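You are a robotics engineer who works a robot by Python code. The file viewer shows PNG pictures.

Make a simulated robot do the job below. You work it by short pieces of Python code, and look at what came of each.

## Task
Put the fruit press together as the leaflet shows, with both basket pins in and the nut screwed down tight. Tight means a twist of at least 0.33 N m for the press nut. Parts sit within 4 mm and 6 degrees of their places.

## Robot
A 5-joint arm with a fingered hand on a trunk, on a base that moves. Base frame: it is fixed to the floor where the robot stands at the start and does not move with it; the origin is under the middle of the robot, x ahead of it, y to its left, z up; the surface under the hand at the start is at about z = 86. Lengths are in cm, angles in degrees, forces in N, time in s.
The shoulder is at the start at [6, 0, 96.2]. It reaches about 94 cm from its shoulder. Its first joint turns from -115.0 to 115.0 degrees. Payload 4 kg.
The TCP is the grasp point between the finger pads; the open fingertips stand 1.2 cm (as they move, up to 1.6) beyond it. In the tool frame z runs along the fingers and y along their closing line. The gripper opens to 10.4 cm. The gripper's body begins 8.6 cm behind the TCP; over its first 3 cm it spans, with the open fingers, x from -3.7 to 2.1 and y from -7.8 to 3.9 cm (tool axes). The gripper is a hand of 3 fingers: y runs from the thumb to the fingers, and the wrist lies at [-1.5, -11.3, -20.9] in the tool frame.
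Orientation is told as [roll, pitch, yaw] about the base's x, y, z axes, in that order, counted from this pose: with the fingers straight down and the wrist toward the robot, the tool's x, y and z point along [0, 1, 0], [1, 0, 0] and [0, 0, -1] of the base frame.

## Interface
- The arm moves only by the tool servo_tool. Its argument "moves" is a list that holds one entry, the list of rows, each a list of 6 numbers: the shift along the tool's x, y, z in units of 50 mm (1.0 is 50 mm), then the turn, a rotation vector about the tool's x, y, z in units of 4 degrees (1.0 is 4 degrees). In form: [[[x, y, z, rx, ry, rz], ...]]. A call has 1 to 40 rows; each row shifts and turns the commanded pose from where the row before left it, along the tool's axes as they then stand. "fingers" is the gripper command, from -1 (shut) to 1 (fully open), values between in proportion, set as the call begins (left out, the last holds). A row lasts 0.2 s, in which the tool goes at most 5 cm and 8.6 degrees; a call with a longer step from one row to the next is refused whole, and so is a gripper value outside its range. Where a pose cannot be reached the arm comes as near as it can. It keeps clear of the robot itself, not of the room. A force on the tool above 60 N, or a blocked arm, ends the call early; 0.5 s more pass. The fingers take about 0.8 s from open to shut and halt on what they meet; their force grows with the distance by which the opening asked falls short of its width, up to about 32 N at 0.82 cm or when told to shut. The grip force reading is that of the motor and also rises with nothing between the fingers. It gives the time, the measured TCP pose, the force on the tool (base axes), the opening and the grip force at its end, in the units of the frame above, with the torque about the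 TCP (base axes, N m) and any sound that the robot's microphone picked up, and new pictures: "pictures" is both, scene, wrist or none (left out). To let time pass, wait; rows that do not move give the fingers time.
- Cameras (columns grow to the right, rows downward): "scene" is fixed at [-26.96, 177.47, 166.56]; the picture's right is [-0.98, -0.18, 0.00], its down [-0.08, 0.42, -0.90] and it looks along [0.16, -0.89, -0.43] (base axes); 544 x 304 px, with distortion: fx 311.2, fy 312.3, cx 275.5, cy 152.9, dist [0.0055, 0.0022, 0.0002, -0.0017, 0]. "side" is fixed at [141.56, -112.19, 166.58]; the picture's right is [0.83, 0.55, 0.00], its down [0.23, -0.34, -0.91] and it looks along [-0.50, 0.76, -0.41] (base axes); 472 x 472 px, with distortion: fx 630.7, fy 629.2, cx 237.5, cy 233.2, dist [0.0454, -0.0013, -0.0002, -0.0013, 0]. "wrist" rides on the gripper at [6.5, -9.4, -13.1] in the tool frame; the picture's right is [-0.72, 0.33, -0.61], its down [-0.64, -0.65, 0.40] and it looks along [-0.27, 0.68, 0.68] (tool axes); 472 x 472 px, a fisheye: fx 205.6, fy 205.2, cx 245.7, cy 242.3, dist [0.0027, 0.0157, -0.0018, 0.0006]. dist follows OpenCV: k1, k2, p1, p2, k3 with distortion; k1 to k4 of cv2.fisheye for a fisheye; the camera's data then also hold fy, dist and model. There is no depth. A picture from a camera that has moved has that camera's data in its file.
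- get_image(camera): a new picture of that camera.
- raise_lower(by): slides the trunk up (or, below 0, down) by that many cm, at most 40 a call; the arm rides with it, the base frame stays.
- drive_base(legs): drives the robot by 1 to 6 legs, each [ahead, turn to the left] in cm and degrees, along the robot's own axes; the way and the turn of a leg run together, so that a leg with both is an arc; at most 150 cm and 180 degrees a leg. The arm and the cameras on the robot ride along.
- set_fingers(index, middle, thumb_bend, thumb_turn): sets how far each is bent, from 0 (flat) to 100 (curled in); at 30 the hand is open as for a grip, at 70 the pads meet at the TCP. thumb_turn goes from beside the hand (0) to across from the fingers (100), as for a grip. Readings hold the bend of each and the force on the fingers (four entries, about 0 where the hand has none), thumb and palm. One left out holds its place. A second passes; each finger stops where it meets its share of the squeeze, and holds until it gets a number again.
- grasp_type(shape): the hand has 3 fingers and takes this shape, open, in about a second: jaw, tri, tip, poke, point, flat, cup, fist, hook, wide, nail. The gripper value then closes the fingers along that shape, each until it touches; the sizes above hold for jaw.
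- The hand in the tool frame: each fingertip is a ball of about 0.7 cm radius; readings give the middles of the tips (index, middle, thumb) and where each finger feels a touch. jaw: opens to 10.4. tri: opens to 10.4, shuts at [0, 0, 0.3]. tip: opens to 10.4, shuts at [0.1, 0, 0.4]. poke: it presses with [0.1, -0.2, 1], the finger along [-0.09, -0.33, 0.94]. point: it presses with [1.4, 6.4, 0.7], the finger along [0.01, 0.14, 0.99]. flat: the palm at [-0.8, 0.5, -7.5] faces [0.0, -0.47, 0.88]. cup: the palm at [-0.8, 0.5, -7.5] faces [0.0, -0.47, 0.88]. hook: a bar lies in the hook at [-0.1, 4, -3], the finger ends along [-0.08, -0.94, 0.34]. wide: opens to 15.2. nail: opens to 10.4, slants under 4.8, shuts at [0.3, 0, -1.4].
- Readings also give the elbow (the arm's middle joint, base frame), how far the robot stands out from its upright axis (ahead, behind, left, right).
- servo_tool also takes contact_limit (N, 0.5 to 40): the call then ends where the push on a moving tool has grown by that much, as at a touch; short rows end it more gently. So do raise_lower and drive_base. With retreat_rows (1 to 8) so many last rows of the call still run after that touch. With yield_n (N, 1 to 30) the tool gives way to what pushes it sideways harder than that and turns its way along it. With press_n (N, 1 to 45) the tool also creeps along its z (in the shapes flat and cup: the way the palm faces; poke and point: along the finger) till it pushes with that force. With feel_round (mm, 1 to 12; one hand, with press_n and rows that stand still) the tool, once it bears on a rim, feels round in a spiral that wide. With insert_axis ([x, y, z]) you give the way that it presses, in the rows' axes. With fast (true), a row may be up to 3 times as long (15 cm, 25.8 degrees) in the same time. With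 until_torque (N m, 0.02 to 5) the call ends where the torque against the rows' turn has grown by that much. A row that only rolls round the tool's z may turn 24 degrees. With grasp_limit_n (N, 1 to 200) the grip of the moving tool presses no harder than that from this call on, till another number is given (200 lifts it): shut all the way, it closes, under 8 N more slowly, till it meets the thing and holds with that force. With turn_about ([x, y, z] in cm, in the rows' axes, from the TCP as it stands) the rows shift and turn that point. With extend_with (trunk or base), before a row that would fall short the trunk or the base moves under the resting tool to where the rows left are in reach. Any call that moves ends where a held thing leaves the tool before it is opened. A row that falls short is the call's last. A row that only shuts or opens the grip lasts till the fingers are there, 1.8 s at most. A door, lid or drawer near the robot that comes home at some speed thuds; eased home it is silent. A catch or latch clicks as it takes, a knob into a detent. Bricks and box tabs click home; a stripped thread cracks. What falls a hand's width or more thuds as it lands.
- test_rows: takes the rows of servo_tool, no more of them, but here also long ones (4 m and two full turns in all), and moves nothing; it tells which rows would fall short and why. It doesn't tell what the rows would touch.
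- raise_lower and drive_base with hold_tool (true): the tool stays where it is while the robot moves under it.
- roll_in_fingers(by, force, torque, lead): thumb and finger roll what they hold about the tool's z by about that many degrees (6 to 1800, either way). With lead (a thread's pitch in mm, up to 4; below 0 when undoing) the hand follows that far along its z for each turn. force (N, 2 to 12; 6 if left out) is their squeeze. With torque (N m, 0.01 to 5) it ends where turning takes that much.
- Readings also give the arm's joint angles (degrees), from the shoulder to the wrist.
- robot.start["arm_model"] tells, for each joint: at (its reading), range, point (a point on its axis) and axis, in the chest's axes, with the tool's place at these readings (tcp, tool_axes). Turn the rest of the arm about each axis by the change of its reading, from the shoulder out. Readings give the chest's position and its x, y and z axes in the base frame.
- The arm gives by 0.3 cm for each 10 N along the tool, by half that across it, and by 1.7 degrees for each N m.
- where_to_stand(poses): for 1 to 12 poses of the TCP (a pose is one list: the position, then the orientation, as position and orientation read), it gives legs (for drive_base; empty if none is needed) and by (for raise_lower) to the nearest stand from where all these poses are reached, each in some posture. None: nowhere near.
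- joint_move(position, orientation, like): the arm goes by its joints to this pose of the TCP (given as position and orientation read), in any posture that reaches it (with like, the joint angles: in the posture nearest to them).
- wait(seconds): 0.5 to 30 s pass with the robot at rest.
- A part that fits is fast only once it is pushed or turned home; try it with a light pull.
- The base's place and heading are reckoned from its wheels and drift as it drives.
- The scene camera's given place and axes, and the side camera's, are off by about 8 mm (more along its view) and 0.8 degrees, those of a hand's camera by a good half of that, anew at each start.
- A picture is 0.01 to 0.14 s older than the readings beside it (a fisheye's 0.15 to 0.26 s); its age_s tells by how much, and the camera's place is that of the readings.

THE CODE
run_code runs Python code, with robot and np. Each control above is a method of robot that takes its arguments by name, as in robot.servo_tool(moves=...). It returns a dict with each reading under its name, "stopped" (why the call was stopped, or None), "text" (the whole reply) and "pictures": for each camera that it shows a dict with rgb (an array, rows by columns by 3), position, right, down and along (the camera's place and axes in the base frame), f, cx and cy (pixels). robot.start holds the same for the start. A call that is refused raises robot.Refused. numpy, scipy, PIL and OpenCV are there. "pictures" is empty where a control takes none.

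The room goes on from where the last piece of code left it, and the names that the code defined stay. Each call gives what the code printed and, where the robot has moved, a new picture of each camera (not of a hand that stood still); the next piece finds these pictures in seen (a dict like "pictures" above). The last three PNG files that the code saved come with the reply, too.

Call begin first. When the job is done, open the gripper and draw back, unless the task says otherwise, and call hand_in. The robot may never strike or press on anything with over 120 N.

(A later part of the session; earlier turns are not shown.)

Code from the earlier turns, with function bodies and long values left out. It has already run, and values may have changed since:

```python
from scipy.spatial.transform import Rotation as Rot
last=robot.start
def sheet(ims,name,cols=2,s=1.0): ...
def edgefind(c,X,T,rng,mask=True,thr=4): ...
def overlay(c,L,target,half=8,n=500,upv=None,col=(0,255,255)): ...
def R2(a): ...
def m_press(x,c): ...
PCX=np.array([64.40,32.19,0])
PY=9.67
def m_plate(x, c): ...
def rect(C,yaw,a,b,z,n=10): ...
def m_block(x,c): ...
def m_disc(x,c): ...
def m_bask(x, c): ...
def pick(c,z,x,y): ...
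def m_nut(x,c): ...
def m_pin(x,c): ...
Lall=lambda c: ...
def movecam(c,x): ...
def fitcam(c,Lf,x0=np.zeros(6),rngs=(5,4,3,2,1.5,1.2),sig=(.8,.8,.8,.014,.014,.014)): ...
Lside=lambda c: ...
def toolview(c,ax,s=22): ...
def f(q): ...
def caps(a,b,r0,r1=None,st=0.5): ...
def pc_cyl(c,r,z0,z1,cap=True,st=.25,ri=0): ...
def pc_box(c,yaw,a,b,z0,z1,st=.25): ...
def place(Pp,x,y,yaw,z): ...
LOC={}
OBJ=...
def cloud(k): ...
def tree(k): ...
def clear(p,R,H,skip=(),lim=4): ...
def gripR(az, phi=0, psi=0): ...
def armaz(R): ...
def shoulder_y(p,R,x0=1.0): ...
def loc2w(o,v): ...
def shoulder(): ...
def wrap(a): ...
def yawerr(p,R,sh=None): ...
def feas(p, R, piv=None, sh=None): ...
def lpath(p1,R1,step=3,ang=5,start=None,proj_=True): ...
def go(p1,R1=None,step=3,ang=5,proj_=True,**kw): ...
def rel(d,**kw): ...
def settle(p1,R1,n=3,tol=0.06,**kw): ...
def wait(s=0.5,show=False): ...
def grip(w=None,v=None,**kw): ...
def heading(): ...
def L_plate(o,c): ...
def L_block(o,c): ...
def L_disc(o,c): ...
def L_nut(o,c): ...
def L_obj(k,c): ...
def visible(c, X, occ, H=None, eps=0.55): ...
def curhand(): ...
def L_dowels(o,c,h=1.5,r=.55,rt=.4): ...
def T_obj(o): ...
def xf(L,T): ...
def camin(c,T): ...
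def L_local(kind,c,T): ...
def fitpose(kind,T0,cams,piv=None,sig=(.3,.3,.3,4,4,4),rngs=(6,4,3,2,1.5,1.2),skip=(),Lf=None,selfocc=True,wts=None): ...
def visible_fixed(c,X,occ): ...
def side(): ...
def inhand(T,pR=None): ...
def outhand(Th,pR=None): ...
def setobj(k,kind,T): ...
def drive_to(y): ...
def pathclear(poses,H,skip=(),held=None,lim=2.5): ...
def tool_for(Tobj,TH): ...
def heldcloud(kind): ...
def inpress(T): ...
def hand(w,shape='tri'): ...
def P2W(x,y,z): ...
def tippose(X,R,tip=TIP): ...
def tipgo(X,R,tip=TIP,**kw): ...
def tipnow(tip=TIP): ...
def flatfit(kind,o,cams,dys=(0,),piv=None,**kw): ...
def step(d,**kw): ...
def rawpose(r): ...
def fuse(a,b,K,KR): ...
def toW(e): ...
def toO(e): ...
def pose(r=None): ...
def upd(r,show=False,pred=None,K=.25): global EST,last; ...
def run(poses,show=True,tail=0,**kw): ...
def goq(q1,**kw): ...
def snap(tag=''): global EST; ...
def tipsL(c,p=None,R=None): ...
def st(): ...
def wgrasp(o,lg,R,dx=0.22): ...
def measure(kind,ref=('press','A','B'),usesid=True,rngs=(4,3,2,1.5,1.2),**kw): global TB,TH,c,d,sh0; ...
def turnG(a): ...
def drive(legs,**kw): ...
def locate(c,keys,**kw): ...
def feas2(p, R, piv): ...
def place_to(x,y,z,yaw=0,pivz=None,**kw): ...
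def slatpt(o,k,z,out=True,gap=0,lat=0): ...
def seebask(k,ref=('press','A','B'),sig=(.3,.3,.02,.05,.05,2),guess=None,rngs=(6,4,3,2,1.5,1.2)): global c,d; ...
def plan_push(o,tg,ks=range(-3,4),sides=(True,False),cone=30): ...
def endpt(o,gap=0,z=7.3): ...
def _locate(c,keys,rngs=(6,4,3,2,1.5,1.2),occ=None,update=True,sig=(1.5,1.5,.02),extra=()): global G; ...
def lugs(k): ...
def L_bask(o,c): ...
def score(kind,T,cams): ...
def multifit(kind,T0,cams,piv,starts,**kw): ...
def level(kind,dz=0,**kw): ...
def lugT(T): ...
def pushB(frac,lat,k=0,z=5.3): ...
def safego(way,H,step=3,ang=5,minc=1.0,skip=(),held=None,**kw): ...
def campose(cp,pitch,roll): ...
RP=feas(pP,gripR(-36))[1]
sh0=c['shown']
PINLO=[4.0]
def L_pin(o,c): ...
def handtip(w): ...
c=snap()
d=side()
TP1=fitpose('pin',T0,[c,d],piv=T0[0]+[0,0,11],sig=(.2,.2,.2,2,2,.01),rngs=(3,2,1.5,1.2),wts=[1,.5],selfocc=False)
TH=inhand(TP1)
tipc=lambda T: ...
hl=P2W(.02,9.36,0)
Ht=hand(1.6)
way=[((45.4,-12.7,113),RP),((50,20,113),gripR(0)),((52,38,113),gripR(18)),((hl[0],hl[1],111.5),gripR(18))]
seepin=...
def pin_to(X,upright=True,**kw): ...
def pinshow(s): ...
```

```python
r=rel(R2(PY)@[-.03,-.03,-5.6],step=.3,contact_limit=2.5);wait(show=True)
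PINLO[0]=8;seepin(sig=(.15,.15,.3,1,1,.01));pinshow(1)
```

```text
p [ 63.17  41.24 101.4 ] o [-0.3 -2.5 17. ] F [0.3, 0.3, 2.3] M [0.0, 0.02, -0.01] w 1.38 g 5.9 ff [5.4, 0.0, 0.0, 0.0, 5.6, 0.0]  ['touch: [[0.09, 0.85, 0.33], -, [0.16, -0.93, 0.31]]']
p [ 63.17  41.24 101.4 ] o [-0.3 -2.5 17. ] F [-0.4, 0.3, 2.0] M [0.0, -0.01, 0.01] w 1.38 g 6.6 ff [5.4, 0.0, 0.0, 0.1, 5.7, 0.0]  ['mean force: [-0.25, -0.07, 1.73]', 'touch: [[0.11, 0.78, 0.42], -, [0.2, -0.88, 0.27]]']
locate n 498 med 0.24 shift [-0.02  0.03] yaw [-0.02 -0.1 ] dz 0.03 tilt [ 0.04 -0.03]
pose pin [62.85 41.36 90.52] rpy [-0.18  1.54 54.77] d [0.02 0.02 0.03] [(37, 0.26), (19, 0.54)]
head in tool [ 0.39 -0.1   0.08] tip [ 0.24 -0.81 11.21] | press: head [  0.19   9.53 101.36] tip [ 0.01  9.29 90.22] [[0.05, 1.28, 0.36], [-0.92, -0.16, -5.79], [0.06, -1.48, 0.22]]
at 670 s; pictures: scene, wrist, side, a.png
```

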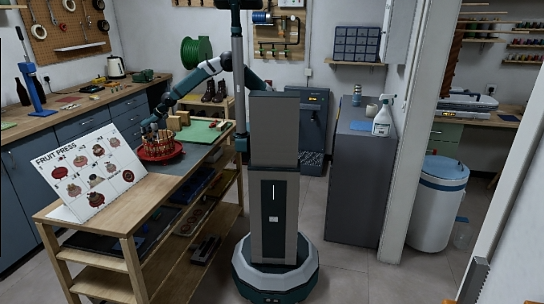

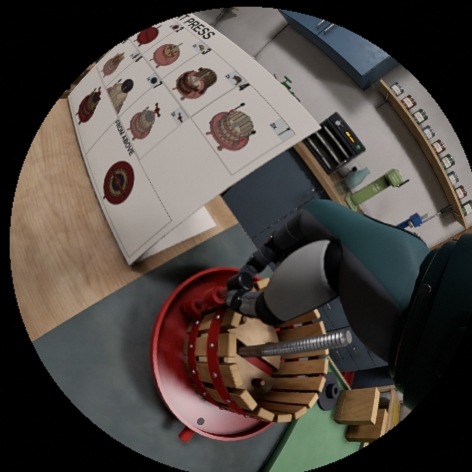

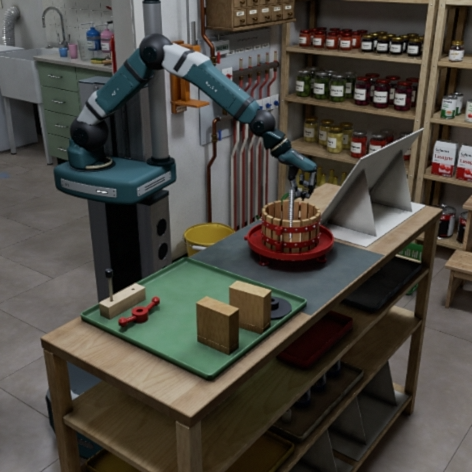

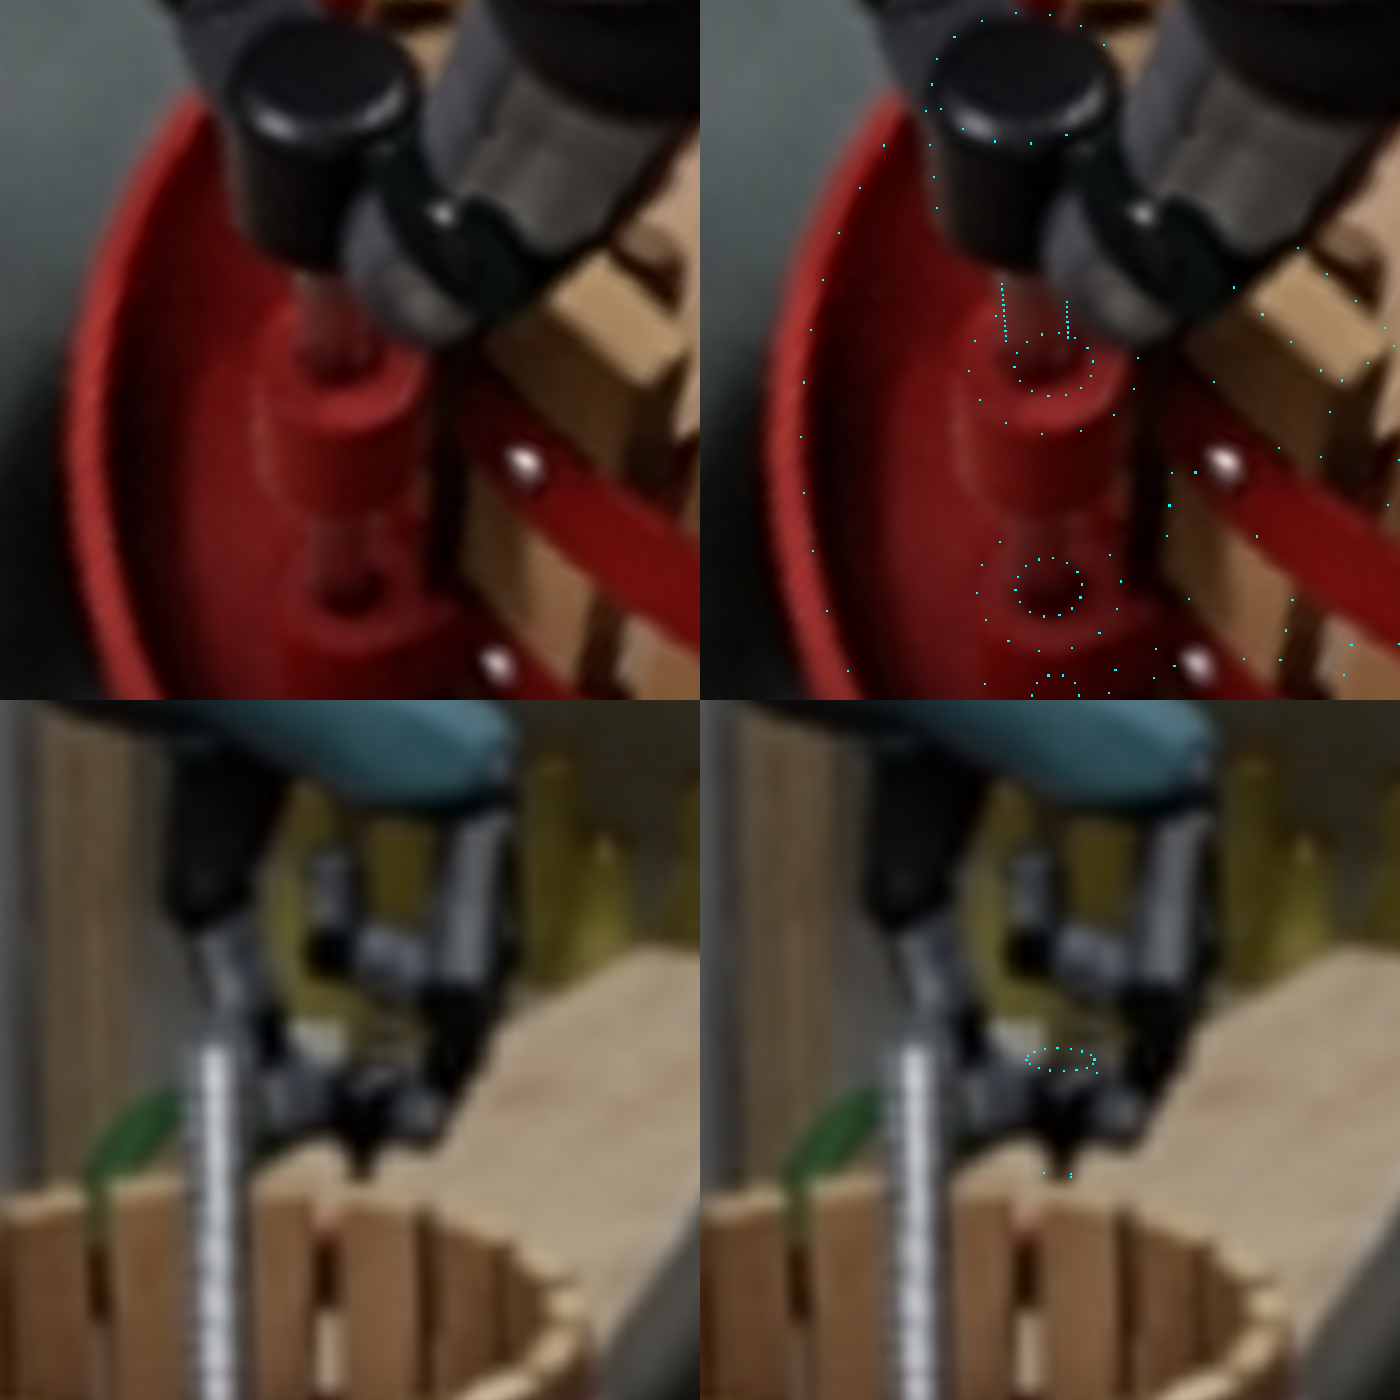

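```python
grip(3.4)
OBJ['P1']=('pin',*P2W(.03,9.4,0)[:2],0,90.25)
rel([0,0,5],step=1.2,show=False);Ht=hand(3.4)
p0,R0_=pose();Xh=np.array([44.78,-19.55,97.15]);RP=feas(Xh,gripR(-42))[1];PT=np.array([.1,-.1,.33])
pp,RP=tippose(Xh+[0,0,4],RP,PT)
if safego([((p0[0],p0[1],111),R0_),((52,36,111),gripR(15)),((48,10,108),gripR(-10)),((pp[0],pp[1],105),RP),(pp,RP)],Ht,step=3.5):
    PINLO[0]=4
    wait();c=snap();locate(c,['K1','K2','disc','nut'],rngs=(4,3,2,1.5,1.2));d=side()
    TP=fitpose('pin',T_obj(OBJ['P2']),[c,d],piv=loc2w(OBJ['P2'],(0,0,11)),sig=(.3,.3,.05,1,1,.01),rngs=(3,2,1.5,1.2),skip=['P2'],wts=[1,.5],selfocc=False)
    print(TP[0]+TP[1]@[0,0,10.85])
    sheet([overlay(c,c['shown']+tipsL(c),Xh,4,700),overlay(d,d['shown']+tipsL(d),Xh,8,700)],'a.png')
```

```text
p [ 63.22  41.28 101.43] o [-0.3 -2.5 16.9] F [0.8, 0.3, 0.5] M [0.01, -0.02, -0.02] w 3.43 g 0.0 ff [0.0, 0.0, 0.0, 0.0, 0.0, 0.0]  ['mean force: [-0.01, 0.02, 0.49]']
   tips [[0.04, 2.43, 0.38], [-0.86, -0.42, -4.72], [-0.03, -2.54, 0.31]]
clear {}
p [ 44.42 -19.69 101.63] o [ -0.   -0.  -43.7] F [-0.5, -0.4, 0.0] M [-0.02, 0.02, -0.02] w 3.43 g 0.2 ff [0.1, 0.0, 0.0, 0.0, 0.1, 0.0]  
locate n 238 med 0.18 shift [ 0.17 -0.  ] yaw [0.01 0.08] dz 0.04 tilt [ 0. -0.]
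pose pin [ 44.77 -19.57  86.32] rpy [0.36 0.13 0.  ] d [ 0.01 -0.09  0.02] [(47, 0.25), (48, 0.41)]
[ 44.79 -19.64  97.17]
at 679 s; pictures: scene, wrist, side, a.png
```

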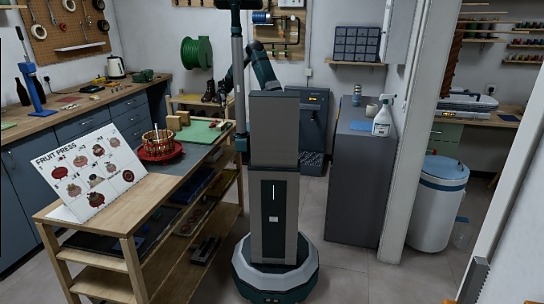

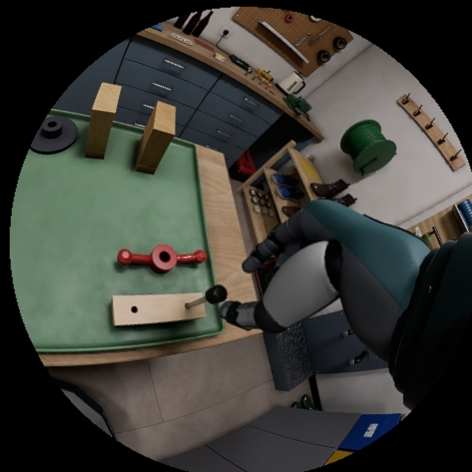

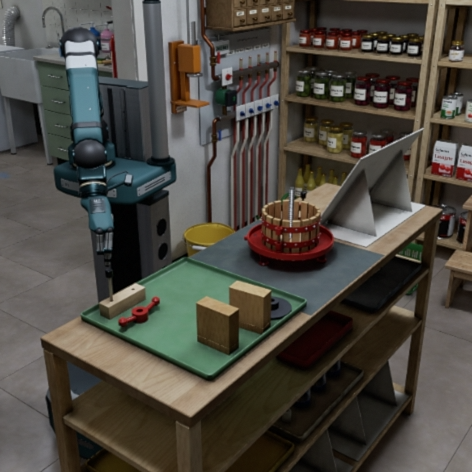

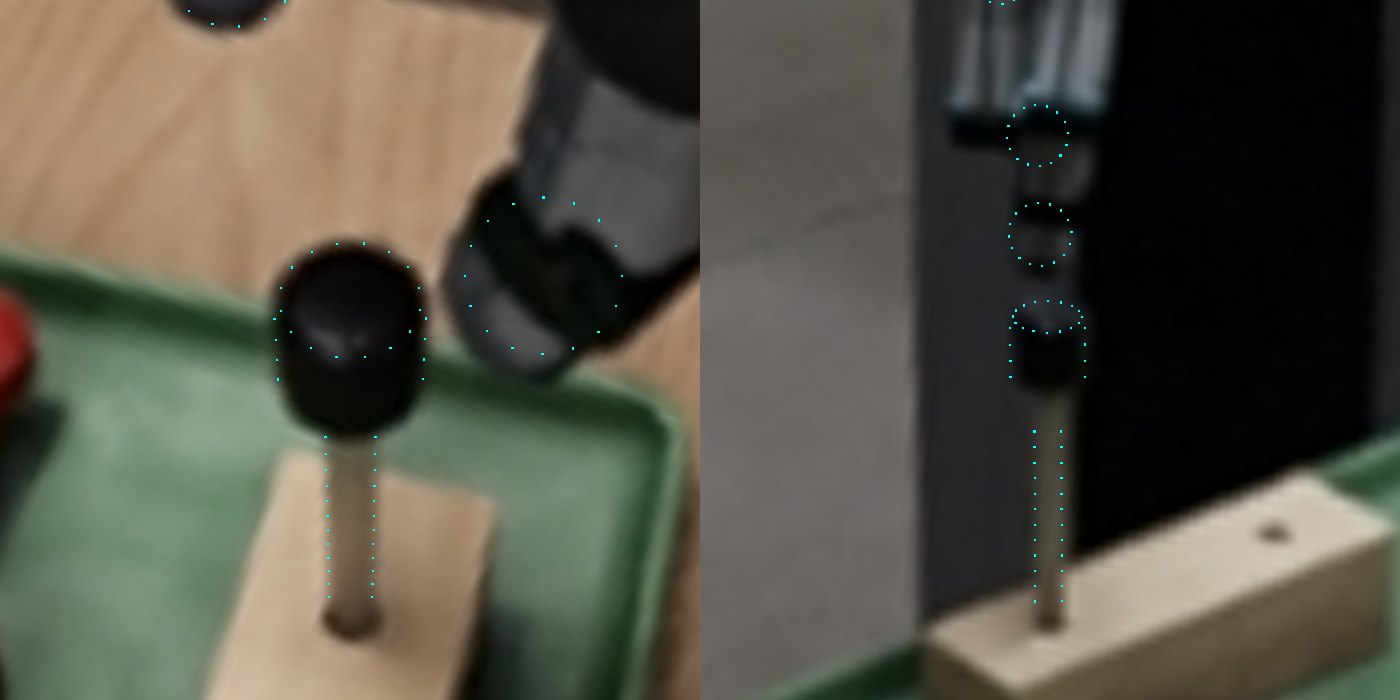

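```python
Xh=np.array([44.79,-19.6,97.15]);PT=np.array([.12,-.08,.33])
tipgo(Xh,RP,PT,step=.7,contact_limit=3)
wait();c=snap();locate(c,['K1','K2','disc','nut'],rngs=(3,2,1.5,1.2));d=side()
TP=fitpose('pin',T_obj(OBJ['P2']),[c,d],piv=loc2w(OBJ['P2'],(0,0,11)),sig=(.3,.3,.05,1,1,.01),rngs=(3,2,1.5,1.2),skip=['P2'],wts=[1,.5],selfocc=False)
p,R=pose();h=R.T@(TP[0]+TP[1]@[0,0,10.85]-p);print('head in tool',h)
e=h-PT;e[2]=0
assert np.linalg.norm(e)<.4
rel(R@e,step=.2,show=False)
grip(v=-1,grasp_limit_n=6);wait(1,show=True);zpick=pose()[0][2]
rel([0,0,5.5],step=.6,contact_limit=4);wait(show=True)
oP2=OBJ.pop('P2');PINLO[0]=1
TH=inhand((TP[0]+[0,0,5.5],np.eye(3)))
seepin(ref=('K1','K2','disc','nut'),sig=(.2,.2,.15,2,2,.01))
sheet([overlay(c,c['shown']+tipc(TP1),TP1[0]+[0,0,6],6,700),overlay(d,d['shown']+tipc(TP1),TP1[0]+[0,0,5],8,700)],'a.png')
```

```text
p [ 44.78 -19.77  97.45] o [  0.   -0.  -43.8] F [-0.4, -0.2, 0.8] M [0.02, -0.02, 0.01] w 3.43 g 0.2 ff [0.0, 0.1, 0.1, 0.0, 0.1, 0.0]  
locate n 208 med 0.15 shift [-0.03  0.  ] yaw [0.02 0.14] dz -0.02 tilt [0.03 0.07]
pose pin [ 44.8  -19.6   86.32] rpy [ 0.49 -0.01 -0.  ] d [ 0.01 -0.15  0.02] [(42, 0.28), (24, 0.33)]
head in tool [ 0.09 -0.01  0.28]
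p [ 44.78 -19.84  97.44] o [  0.3   0.1 -44.1] F [-0.7, 0.4, 0.3] M [0.0, -0.04, 0.04] w 1.11 g 5.6 ff [5.4, 0.0, 0.0, 0.0, 5.4, 0.0]  ['mean force: [0.09, 0.01, 0.04]', 'touch: [[0.11, 0.54, 0.49], -, [0.09, -1.2, 0.34]]']
   tips [[0.17, 1.14, 0.36], [-0.93, -0.34, -5.01], [-0.02, -1.82, 0.27]]
p [ 44.78 -19.84  97.44] o [  0.3   0.1 -44.1] F [0.6, -0.5, 0.0] M [-0.02, 0.02, 0.0] w 1.04 g 6.1 ff [5.7, 0.0, 0.0, 0.0, 5.6, 0.1]  ['mean force: [0.13, 0.08, 0.16]', 'touch: [[0.1, 0.54, 0.47], -, [0.1, -1.2, 0.21]]']
p [ 44.75 -19.76 102.86] o [  0.3   0.1 -44.2] F [-0.3, -0.1, -0.9] M [0.02, -0.01, 0.0] w 1.03 g 6.3 ff [5.5, 0.1, 0.1, 0.0, 5.6, 0.0]  ['touch: [[0.15, 0.66, 0.45], -, [0.05, -1.16, 0.27]]']
p [ 44.75 -19.77 102.85] o [  0.3   0.2 -44.2] F [-0.6, 0.0, -0.7] M [0.0, 0.0, 0.01] w 1.03 g 5.9 ff [5.5, 0.0, 0.0, 0.1, 5.6, 0.1]  ['mean force: [0.17, 0.23, -0.39]', 'touch: [[0.13, 0.63, 0.52], -, [0.06, -1.2, 0.31]]']
locate n 241 med 0.18 shift [-0.    0.09] yaw [0.01 0.09] dz -0.0 tilt [0.04 0.06]
pose pin [ 44.59 -19.34  91.79] rpy [0.75 0.83 0.07] d [-0.04  0.07 -0.02] [(34, 0.15), (25, 0.57)]
head in tool [ 0.17 -0.16  0.2 ] tip [ 0.11 -0.33 11.35] | press: head [-28.05 -47.64 102.64] tip [-28.18 -47.47  91.49] [[0.08, 1.11, 0.48], [-0.87, -0.31, -5.96], [0.01, -1.73, 0.33]]
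at 688 s; pictures: scene, wrist, side, a.png
```

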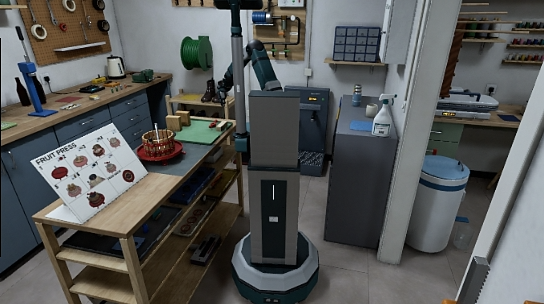

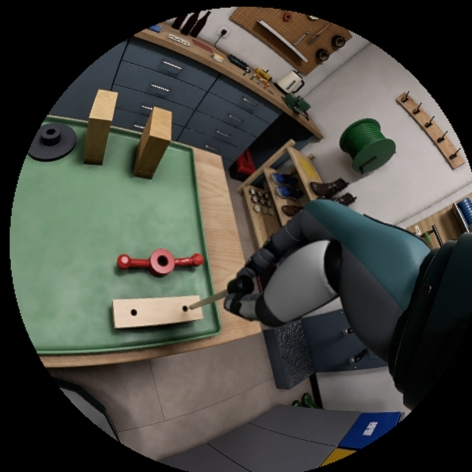

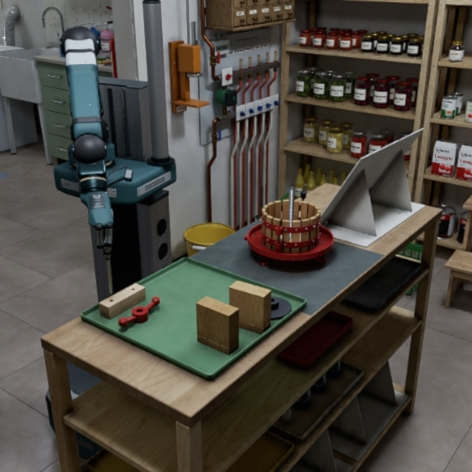

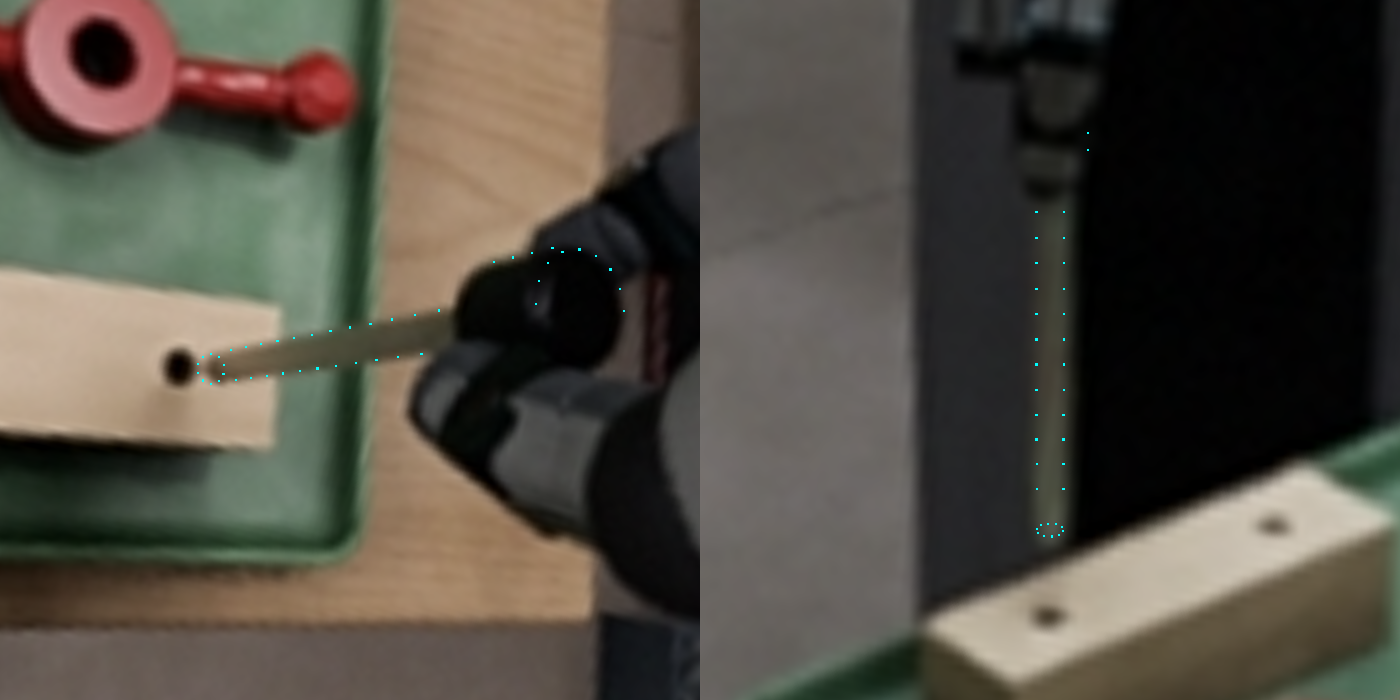

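```python
hr=P2W(-.2,-9.39,0);Ht=hand(1.6);p0,R0_=pose()
way=[((p0[0],p0[1],111.5),R0_),((55,8,112),gripR(-10)),((hr[0],hr[1]-2,112),gripR(0)),((hr[0],hr[1]-.3,111.3),gripR(0))]
if safego(way,Ht,step=2.5,ang=4,held=('pin',TH),minc=.7):
    seepin();pin_to(P2W(-.2,-9.39,98.9),step=.5,ang=1.5);seepin();pinshow(-1)
```

```text
clear {'h_B1': (1.49, (65.8, 22.6, 111.3)), 'h_B2': (1.39, (65.8, 22.6, 111.3))}
p [ 65.88  22.29 111.04] o [-0. -0. -0.] F [0.3, -0.4, -0.6] M [-0.02, -0.01, 0.0] w 1.03 g 6.1 ff [5.5, 0.0, 0.0, 0.1, 5.5, 0.1]  ['touch: [[0.15, 0.62, 0.54], -, [0.1, -1.16, 0.26]]']
locate n 586 med 0.26 shift [-0.08  0.03] yaw [-0.   -0.02] dz 0.03 tilt [-0.08  0.02]
pose pin [ 65.23  22.23 100.09] rpy [ 0.19  2.75 44.09] d [-0.01  0.04  0.04] [(36, 0.07), (41, 0.23)]
head in tool [ 0.21 -0.17  0.16] tip [-0.11 -0.6  11.3 ] | press: head [ -0.41  -9.69 110.93] tip [-0.87 -9.96 99.79] [[0.08, 1.11, 0.48], [-0.87, -0.31, -5.96], [-0.11, -1.62, 0.31]]
p [ 65.97  22.66 110.2 ] o [ 1.6 -2.1 -2.2] F [0.2, -0.2, -0.9] M [0.02, 0.01, -0.01] w 1.12 g 6.2 ff [6.1, 0.0, 0.0, 0.0, 6.1, 0.0]  ['touch: [[0.13, 0.64, 0.54], -, [-0.03, -1.07, 0.3]]']
locate n 585 med 0.27 shift [-0.07  0.01] yaw [0.01 0.04] dz -0.05 tilt [-0.08  0.05]
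pose pin [65.71 22.84 99.15] rpy [-0.14  0.39 42.11] d [ 0.02 -0.01 -0.01] [(36, 0.08), (39, 0.46)]
head in tool [ 0.2  -0.15  0.17] tip [-0.18 -0.58 11.31] | press: head [ -0.23  -9.38 110.  ] tip [-0.28 -9.44 98.85] [[0.08, 1.11, 0.48], [-0.87, -0.31, -5.96], [-0.11, -1.62, 0.31]]
at 696 s; pictures: scene, wrist, side, a.png
```

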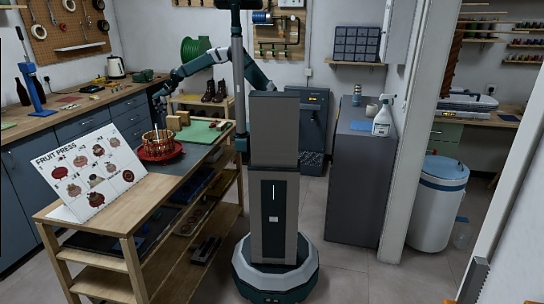

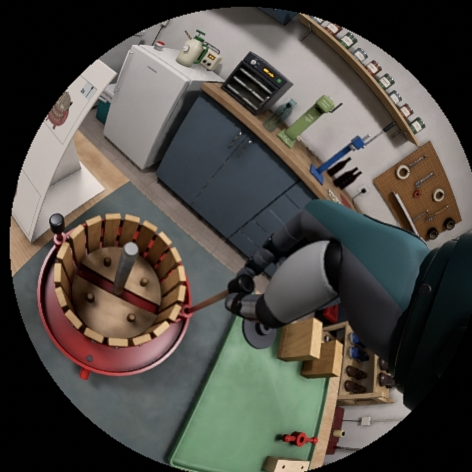

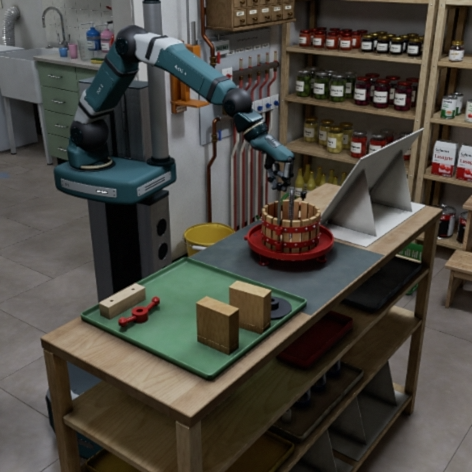

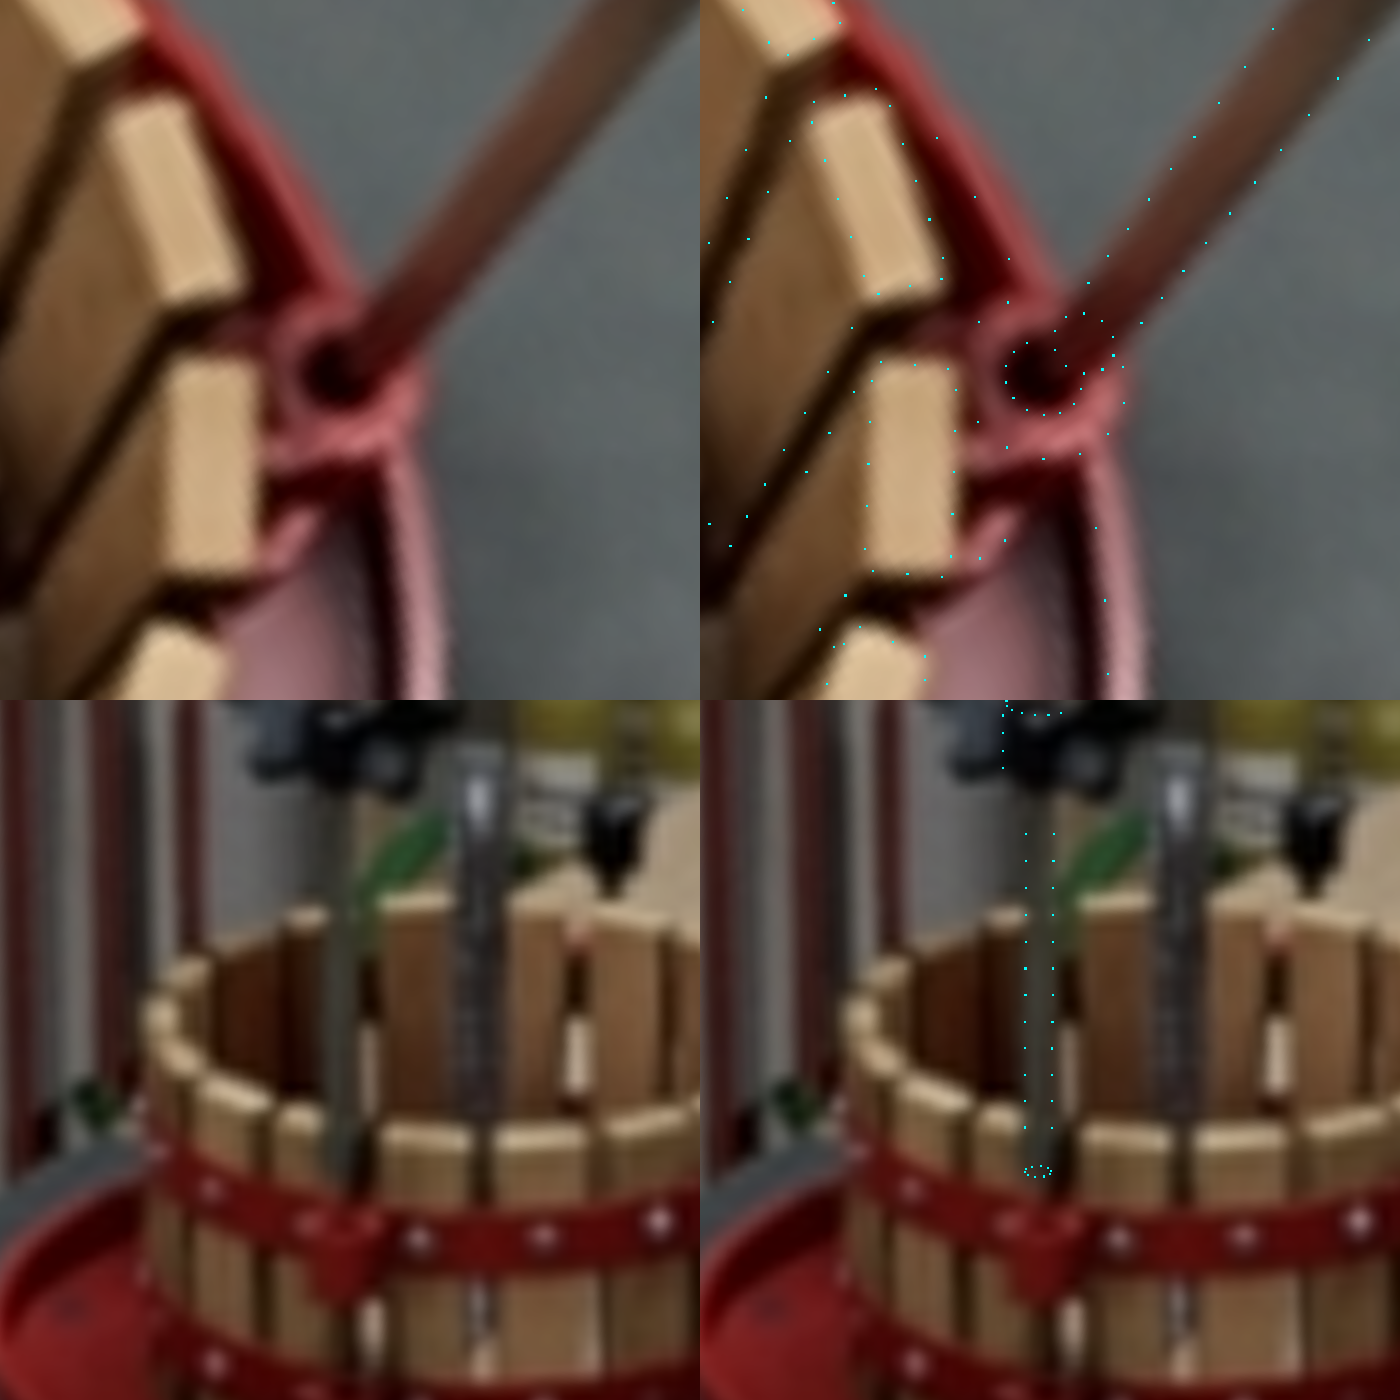

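```python
rel(R2(PY)@[.1,.07,0],step=.2,show=False)
rel([0,0,-3.6],step=.3,contact_limit=2.5);wait(show=True)
PINLO[0]=3.5;seepin();pinshow(-1)
```

```text
p [ 66.03  22.86 109.29] o [ 1.7 -2.  -2. ] F [0.2, -0.6, 0.7] M [0.02, -0.02, 0.01] w 1.18 g 6.2 ff [6.3, 0.0, 0.1, 0.0, 6.3, 0.0] STOP stopped in row 5: the force on the tool changed by as much as was aske ['touch: [[0.13, 0.57, 0.49], -, [0.11, -1.12, 0.33]]']
p [ 66.03  22.86 109.29] o [ 1.7 -2.  -2. ] F [0.6, -0.2, 0.1] M [-0.04, -0.01, -0.01] w 1.18 g 5.9 ff [6.2, 0.0, 0.1, 0.0, 6.2, 0.0]  ['mean force: [0.07, 0.19, 0.99]', 'touch: [[0.12, 0.67, 0.4], -, [0.1, -1.16, 0.31]]']
locate n 587 med 0.28 shift [-0.04 -0.02] yaw [0.   0.01] dz -0.06 tilt [-0.08  0.03]
pose pin [65.76 23.07 98.18] rpy [ 0.34  0.51 42.22] d [ 0.02  0.03 -0.01] [(37, 0.13), (37, 0.3)]
head in tool [ 0.24 -0.13  0.18] tip [-0.1  -0.63 11.31] | press: head [ -0.07  -9.23 109.03] tip [-0.19 -9.22 97.88] [[0.08, 1.11, 0.48], [-0.87, -0.31, -5.96], [0.04, -1.66, 0.36]]
at 699 s; pictures: scene, wrist, side, a.png
```

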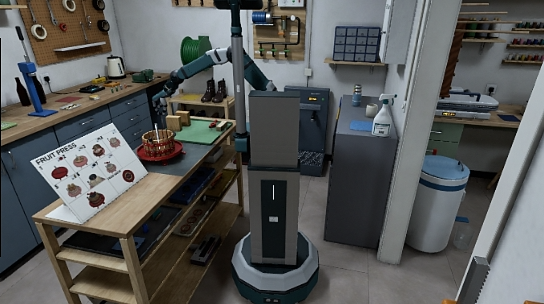

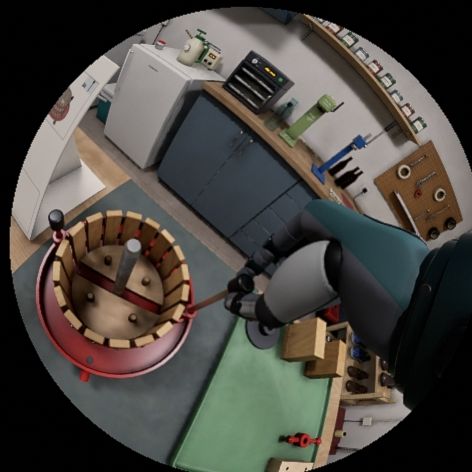

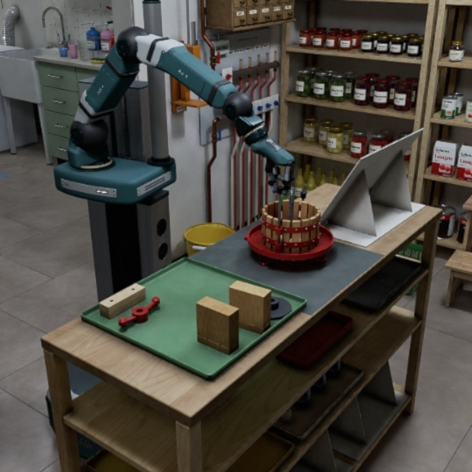

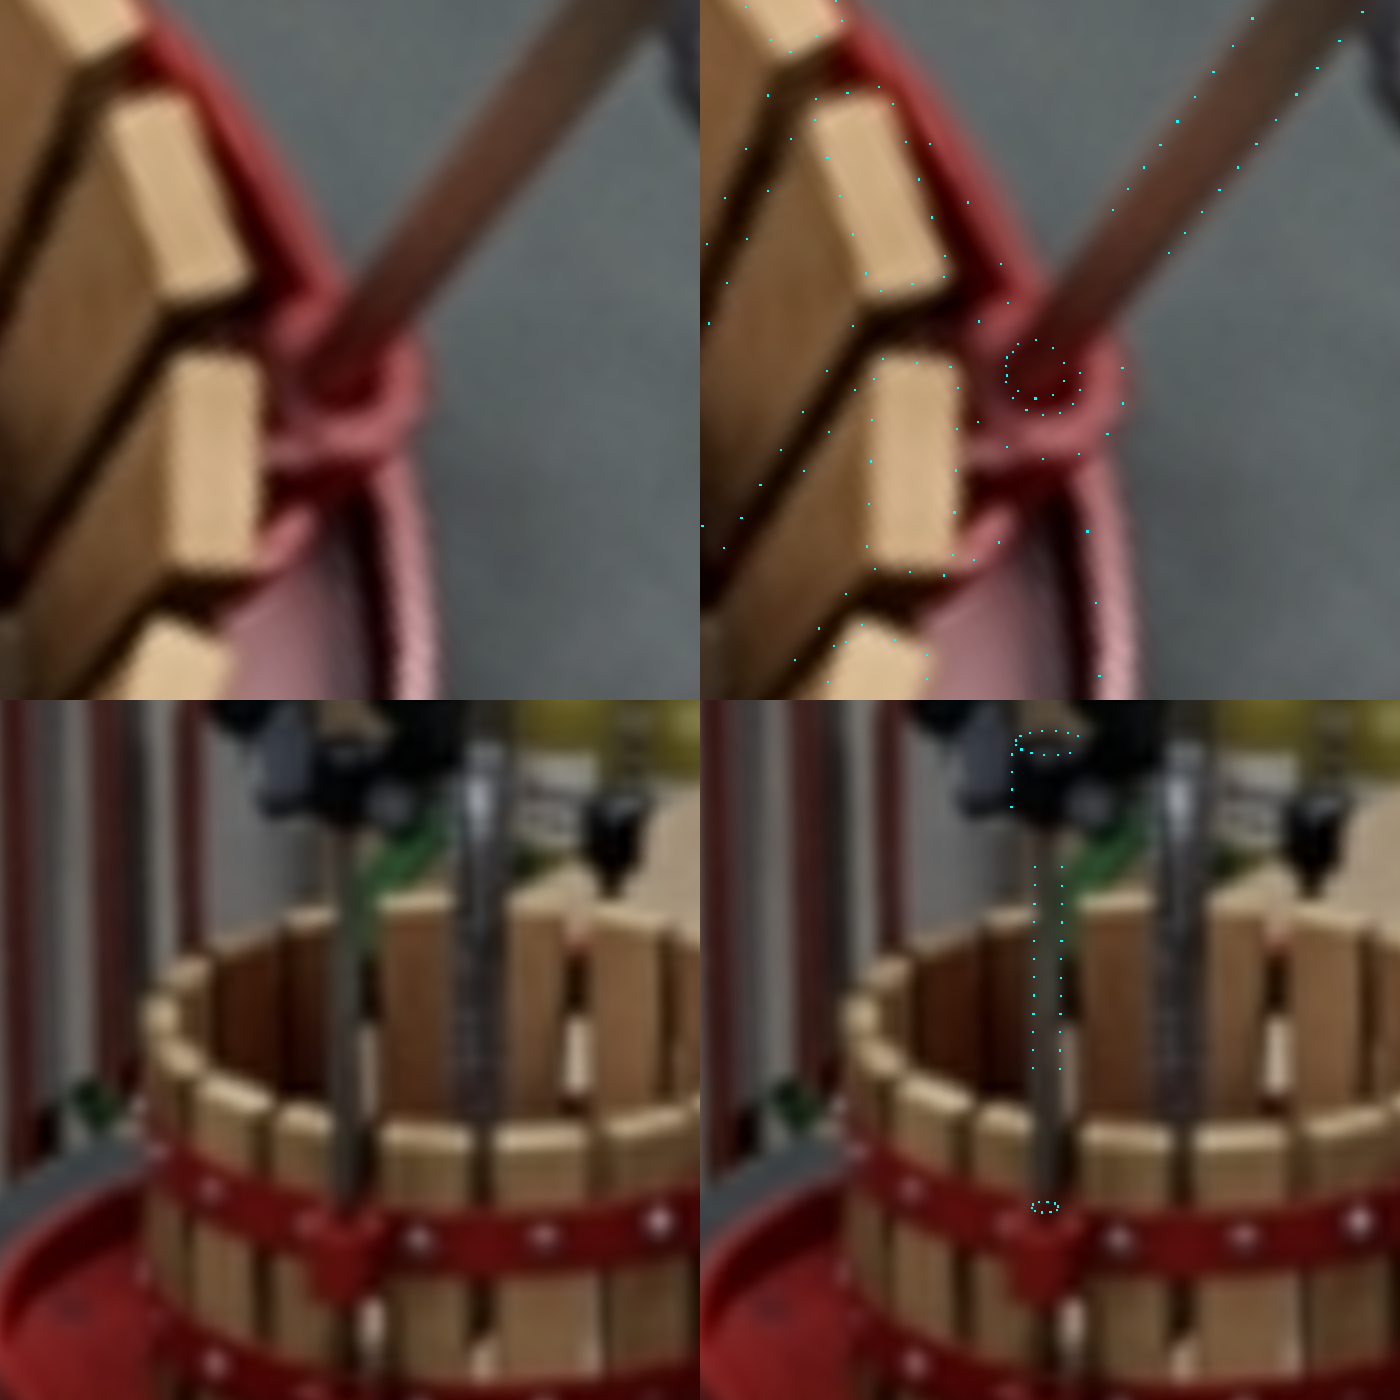

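```python
step(R2(PY)@[-.03,-.18,.05]);wait(show=True)
rel([0,0,-2.8],step=.3,contact_limit=2.5);wait(show=True)
seepin();pinshow(-1)
```

```text
p [ 65.98  22.73 109.23] o [ 1.8 -1.9 -2.4] F [0.0, -0.2, -0.7] M [0.0, 0.02, 0.0] w 1.17 g 5.9 ff [6.0, 0.0, 0.0, 0.0, 6.0, 0.0]  ['mean force: [-0.29, 0.07, -0.17]', 'touch: [[0.12, 0.61, 0.45], -, [0.09, -1.14, 0.3]]']
p [ 66.02  22.73 106.46] o [ 1.8 -1.9 -2.4] F [0.1, 0.3, -0.2] M [0.01, -0.01, -0.02] w 1.17 g 5.8 ff [5.9, 0.1, 0.0, 0.0, 5.8, 0.0]  ['touch: [[0.09, 0.59, 0.46], -, [0.11, -1.19, 0.36]]']
p [ 66.02  22.73 106.46] o [ 1.8 -1.9 -2.4] F [1.6, -0.3, 0.2] M [0.01, 0.02, -0.02] w 1.17 g 6.4 ff [6.0, 0.1, 0.1, 0.0, 6.0, 0.0]  ['mean force: [0.23, -0.13, -0.25]', 'touch: [[0.03, 0.62, 0.45], -, [0.12, -1.11, 0.3]]']
locate n 594 med 0.3 shift [ 0.07 -0.05] yaw [-0. -0.] dz 0.04 tilt [-0.07  0.  ]
pose pin [65.75 22.98 95.49] rpy [ 0.84  0.65 41.83] d [-0.02  0.01  0.01] [(38, 0.12), (40, 0.27)]
head in tool [ 0.24 -0.15  0.18] tip [-0.06 -0.72 11.31] | press: head [ -0.03  -9.38 106.34] tip [-0.22 -9.31 95.19] [[0.08, 1.11, 0.48], [-0.87, -0.31, -5.96], [0.04, -1.66, 0.36]]
at 703 s; pictures: scene, wrist, side, a.png
```

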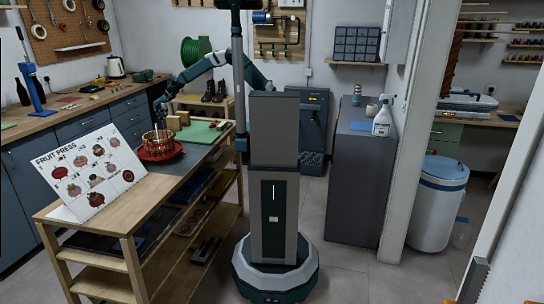

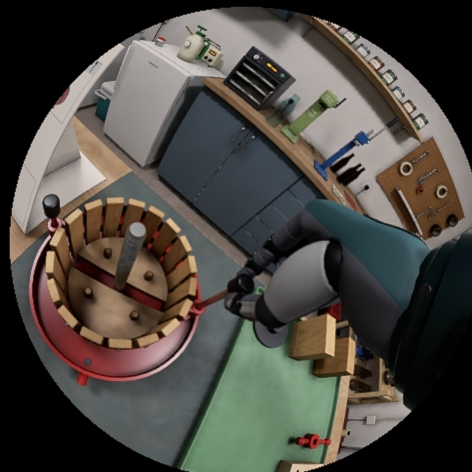

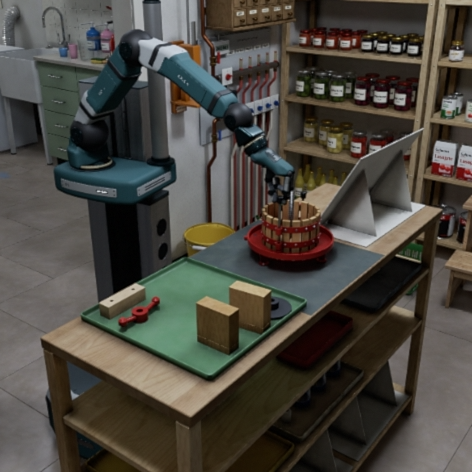

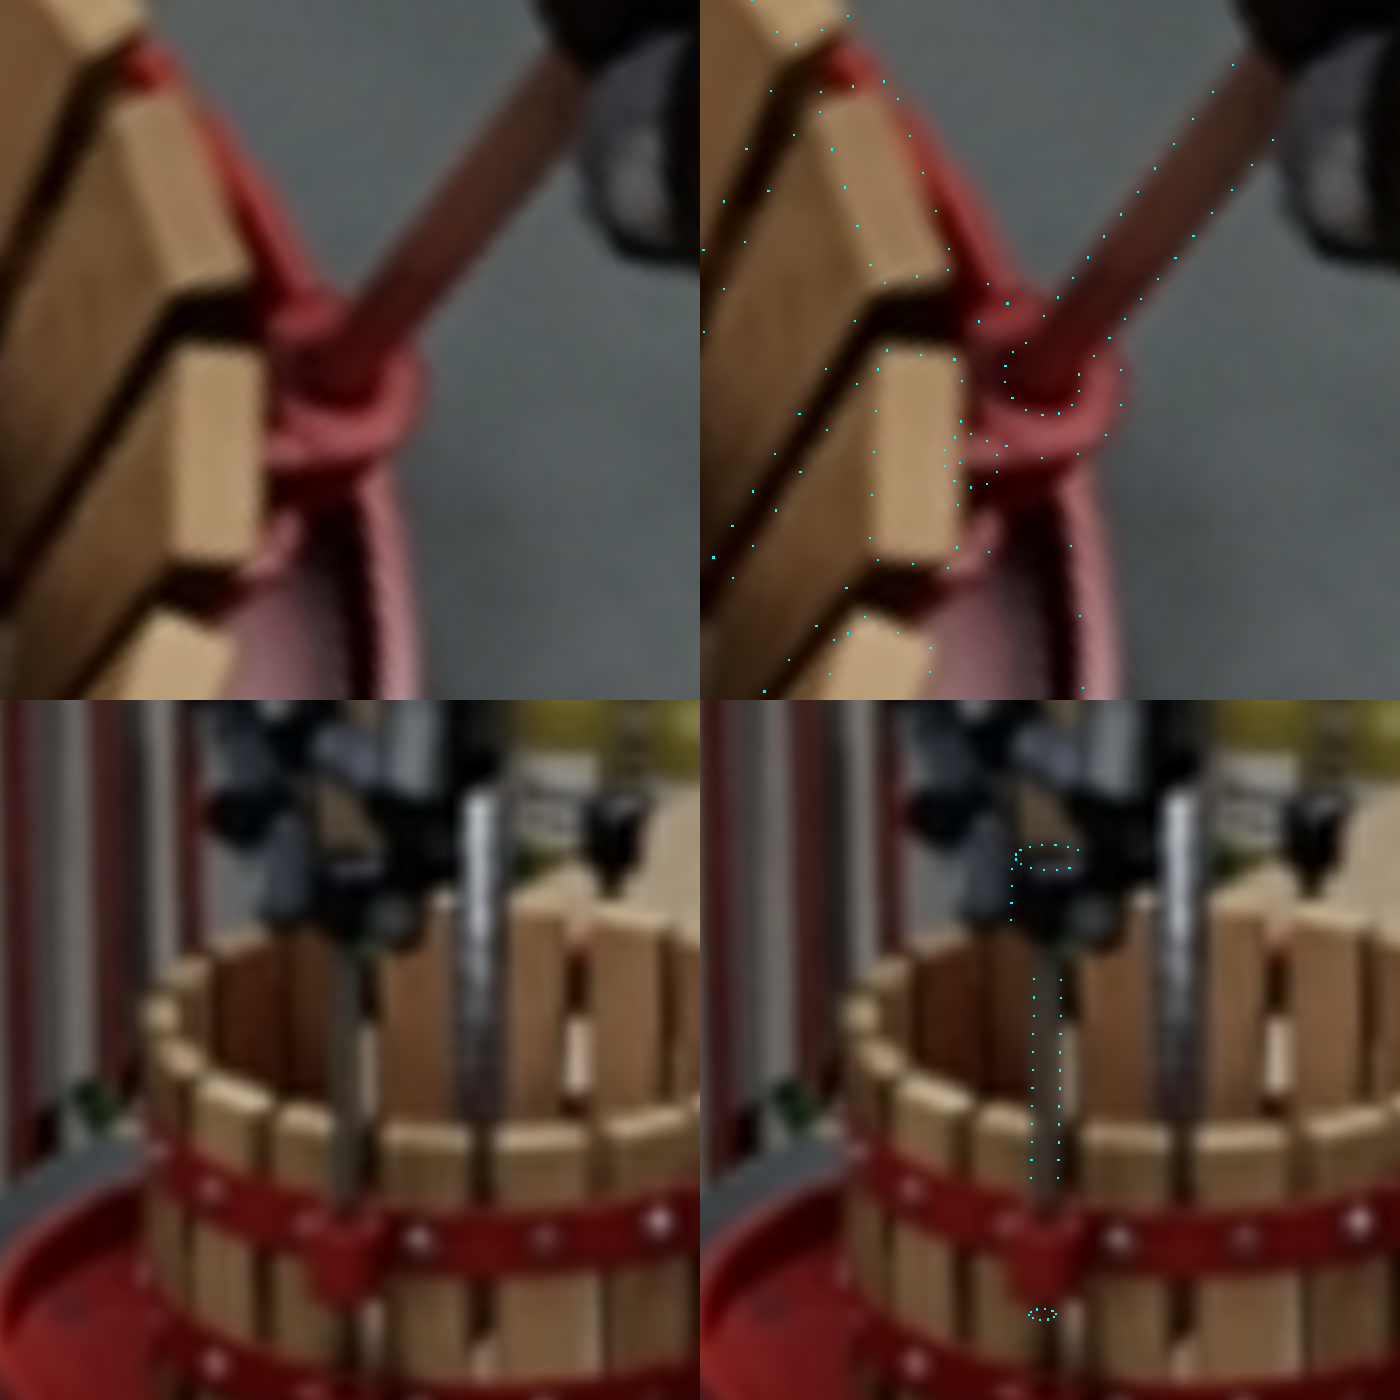

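```python
T=outhand(TH);p,R=pose();zc=T[1][:,2];zt=R2(PY)@np.array([-.012,.002,1]);zt/=np.linalg.norm(zt)
ax=np.cross(zc,zt);Q=Rot.from_rotvec(ax).as_matrix();tipl=TH[0]+TH[1]@[0,0,-.3]
tipgo(P2W(-.05,-9.42,95.1),Q@R,tipl,step=.15,ang=.6)
seepin()
r=rel(-zt*5.3,step=.3,contact_limit=2.5);wait(show=True);print(pose()[0][2]-zpick)
PINLO[0]=8;seepin(sig=(.15,.15,.3,1,1,.01));pinshow(-1)
```

```text
p [ 65.9   22.66 106.42] o [ 1.7 -3.7 -2.2] F [0.3, -0.1, 0.6] M [0.0, 0.05, 0.01] w 1.03 g 6.5 ff [5.5, 0.0, 0.1, 0.1, 5.9, 0.0]  ['touch: [[0.21, 0.49, 0.42], -, [-0.01, -1.22, 0.47]]']
locate n 589 med 0.28 shift [-0.04 -0.01] yaw [-0.01 -0.07] dz -0.02 tilt [-0.07  0.07]
pose pin [65.94 22.96 95.32] rpy [-0.57 -1.41 41.9 ] d [-0.06 -0.03 -0.02] [(36, 0.14), (40, 0.28)]
head in tool [ 0.21 -0.21  0.19] tip [-0.01 -0.64 11.33] | press: head [ -0.32  -9.41 106.17] tip [-0.03 -9.36 95.02] [[0.3, 1.01, 0.34], [-0.87, -0.31, -5.96], [-0.14, -1.7, 0.29]]
p [ 65.96  22.72 101.39] o [ 1.7 -3.7 -2.2] F [0.3, 0.6, -0.2] M [0.01, 0.0, -0.02] w 1.01 g 6.2 ff [6.2, 0.0, 0.0, 0.0, 6.5, 0.0] STOP stopped in row 18: the force on the tool changed by as much as was ask ['touch: [[0.25, 0.63, 0.45], -, [0.19, -1.18, 0.42]]']
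p [ 65.96  22.72 101.39] o [ 1.7 -3.7 -2.2] F [0.2, 0.6, -0.4] M [0.02, 0.01, 0.01] w 1.01 g 6.4 ff [6.4, 0.0, 0.1, 0.0, 6.5, 0.0]  ['mean force: [-0.13, -0.66, 0.04]', 'touch: [[0.2, 0.63, 0.47], -, [0.24, -1.08, 0.33]]']
3.9501482823583416
locate n 579 med 0.3 shift [-0.01 -0.1 ] yaw [-0.02 -0.1 ] dz -0.02 tilt [-0.06  0.09]
pose pin [66.01 22.9  90.35] rpy [-0.85 -0.59 41.82] d [ 0.08  0.12 -0.01] [(32, 0.22), (39, 0.38)]
head in tool [ 0.33 -0.14  0.22] tip [-0.03 -0.63 11.35] | press: head [ -0.16  -9.35 101.19] tip [ 0.03 -9.43 90.05] [[0.08, 1.07, 0.52], [-0.87, -0.31, -5.96], [0.15, -1.7, 0.32]]
at 710 s; pictures: scene, wrist, side, a.png
```

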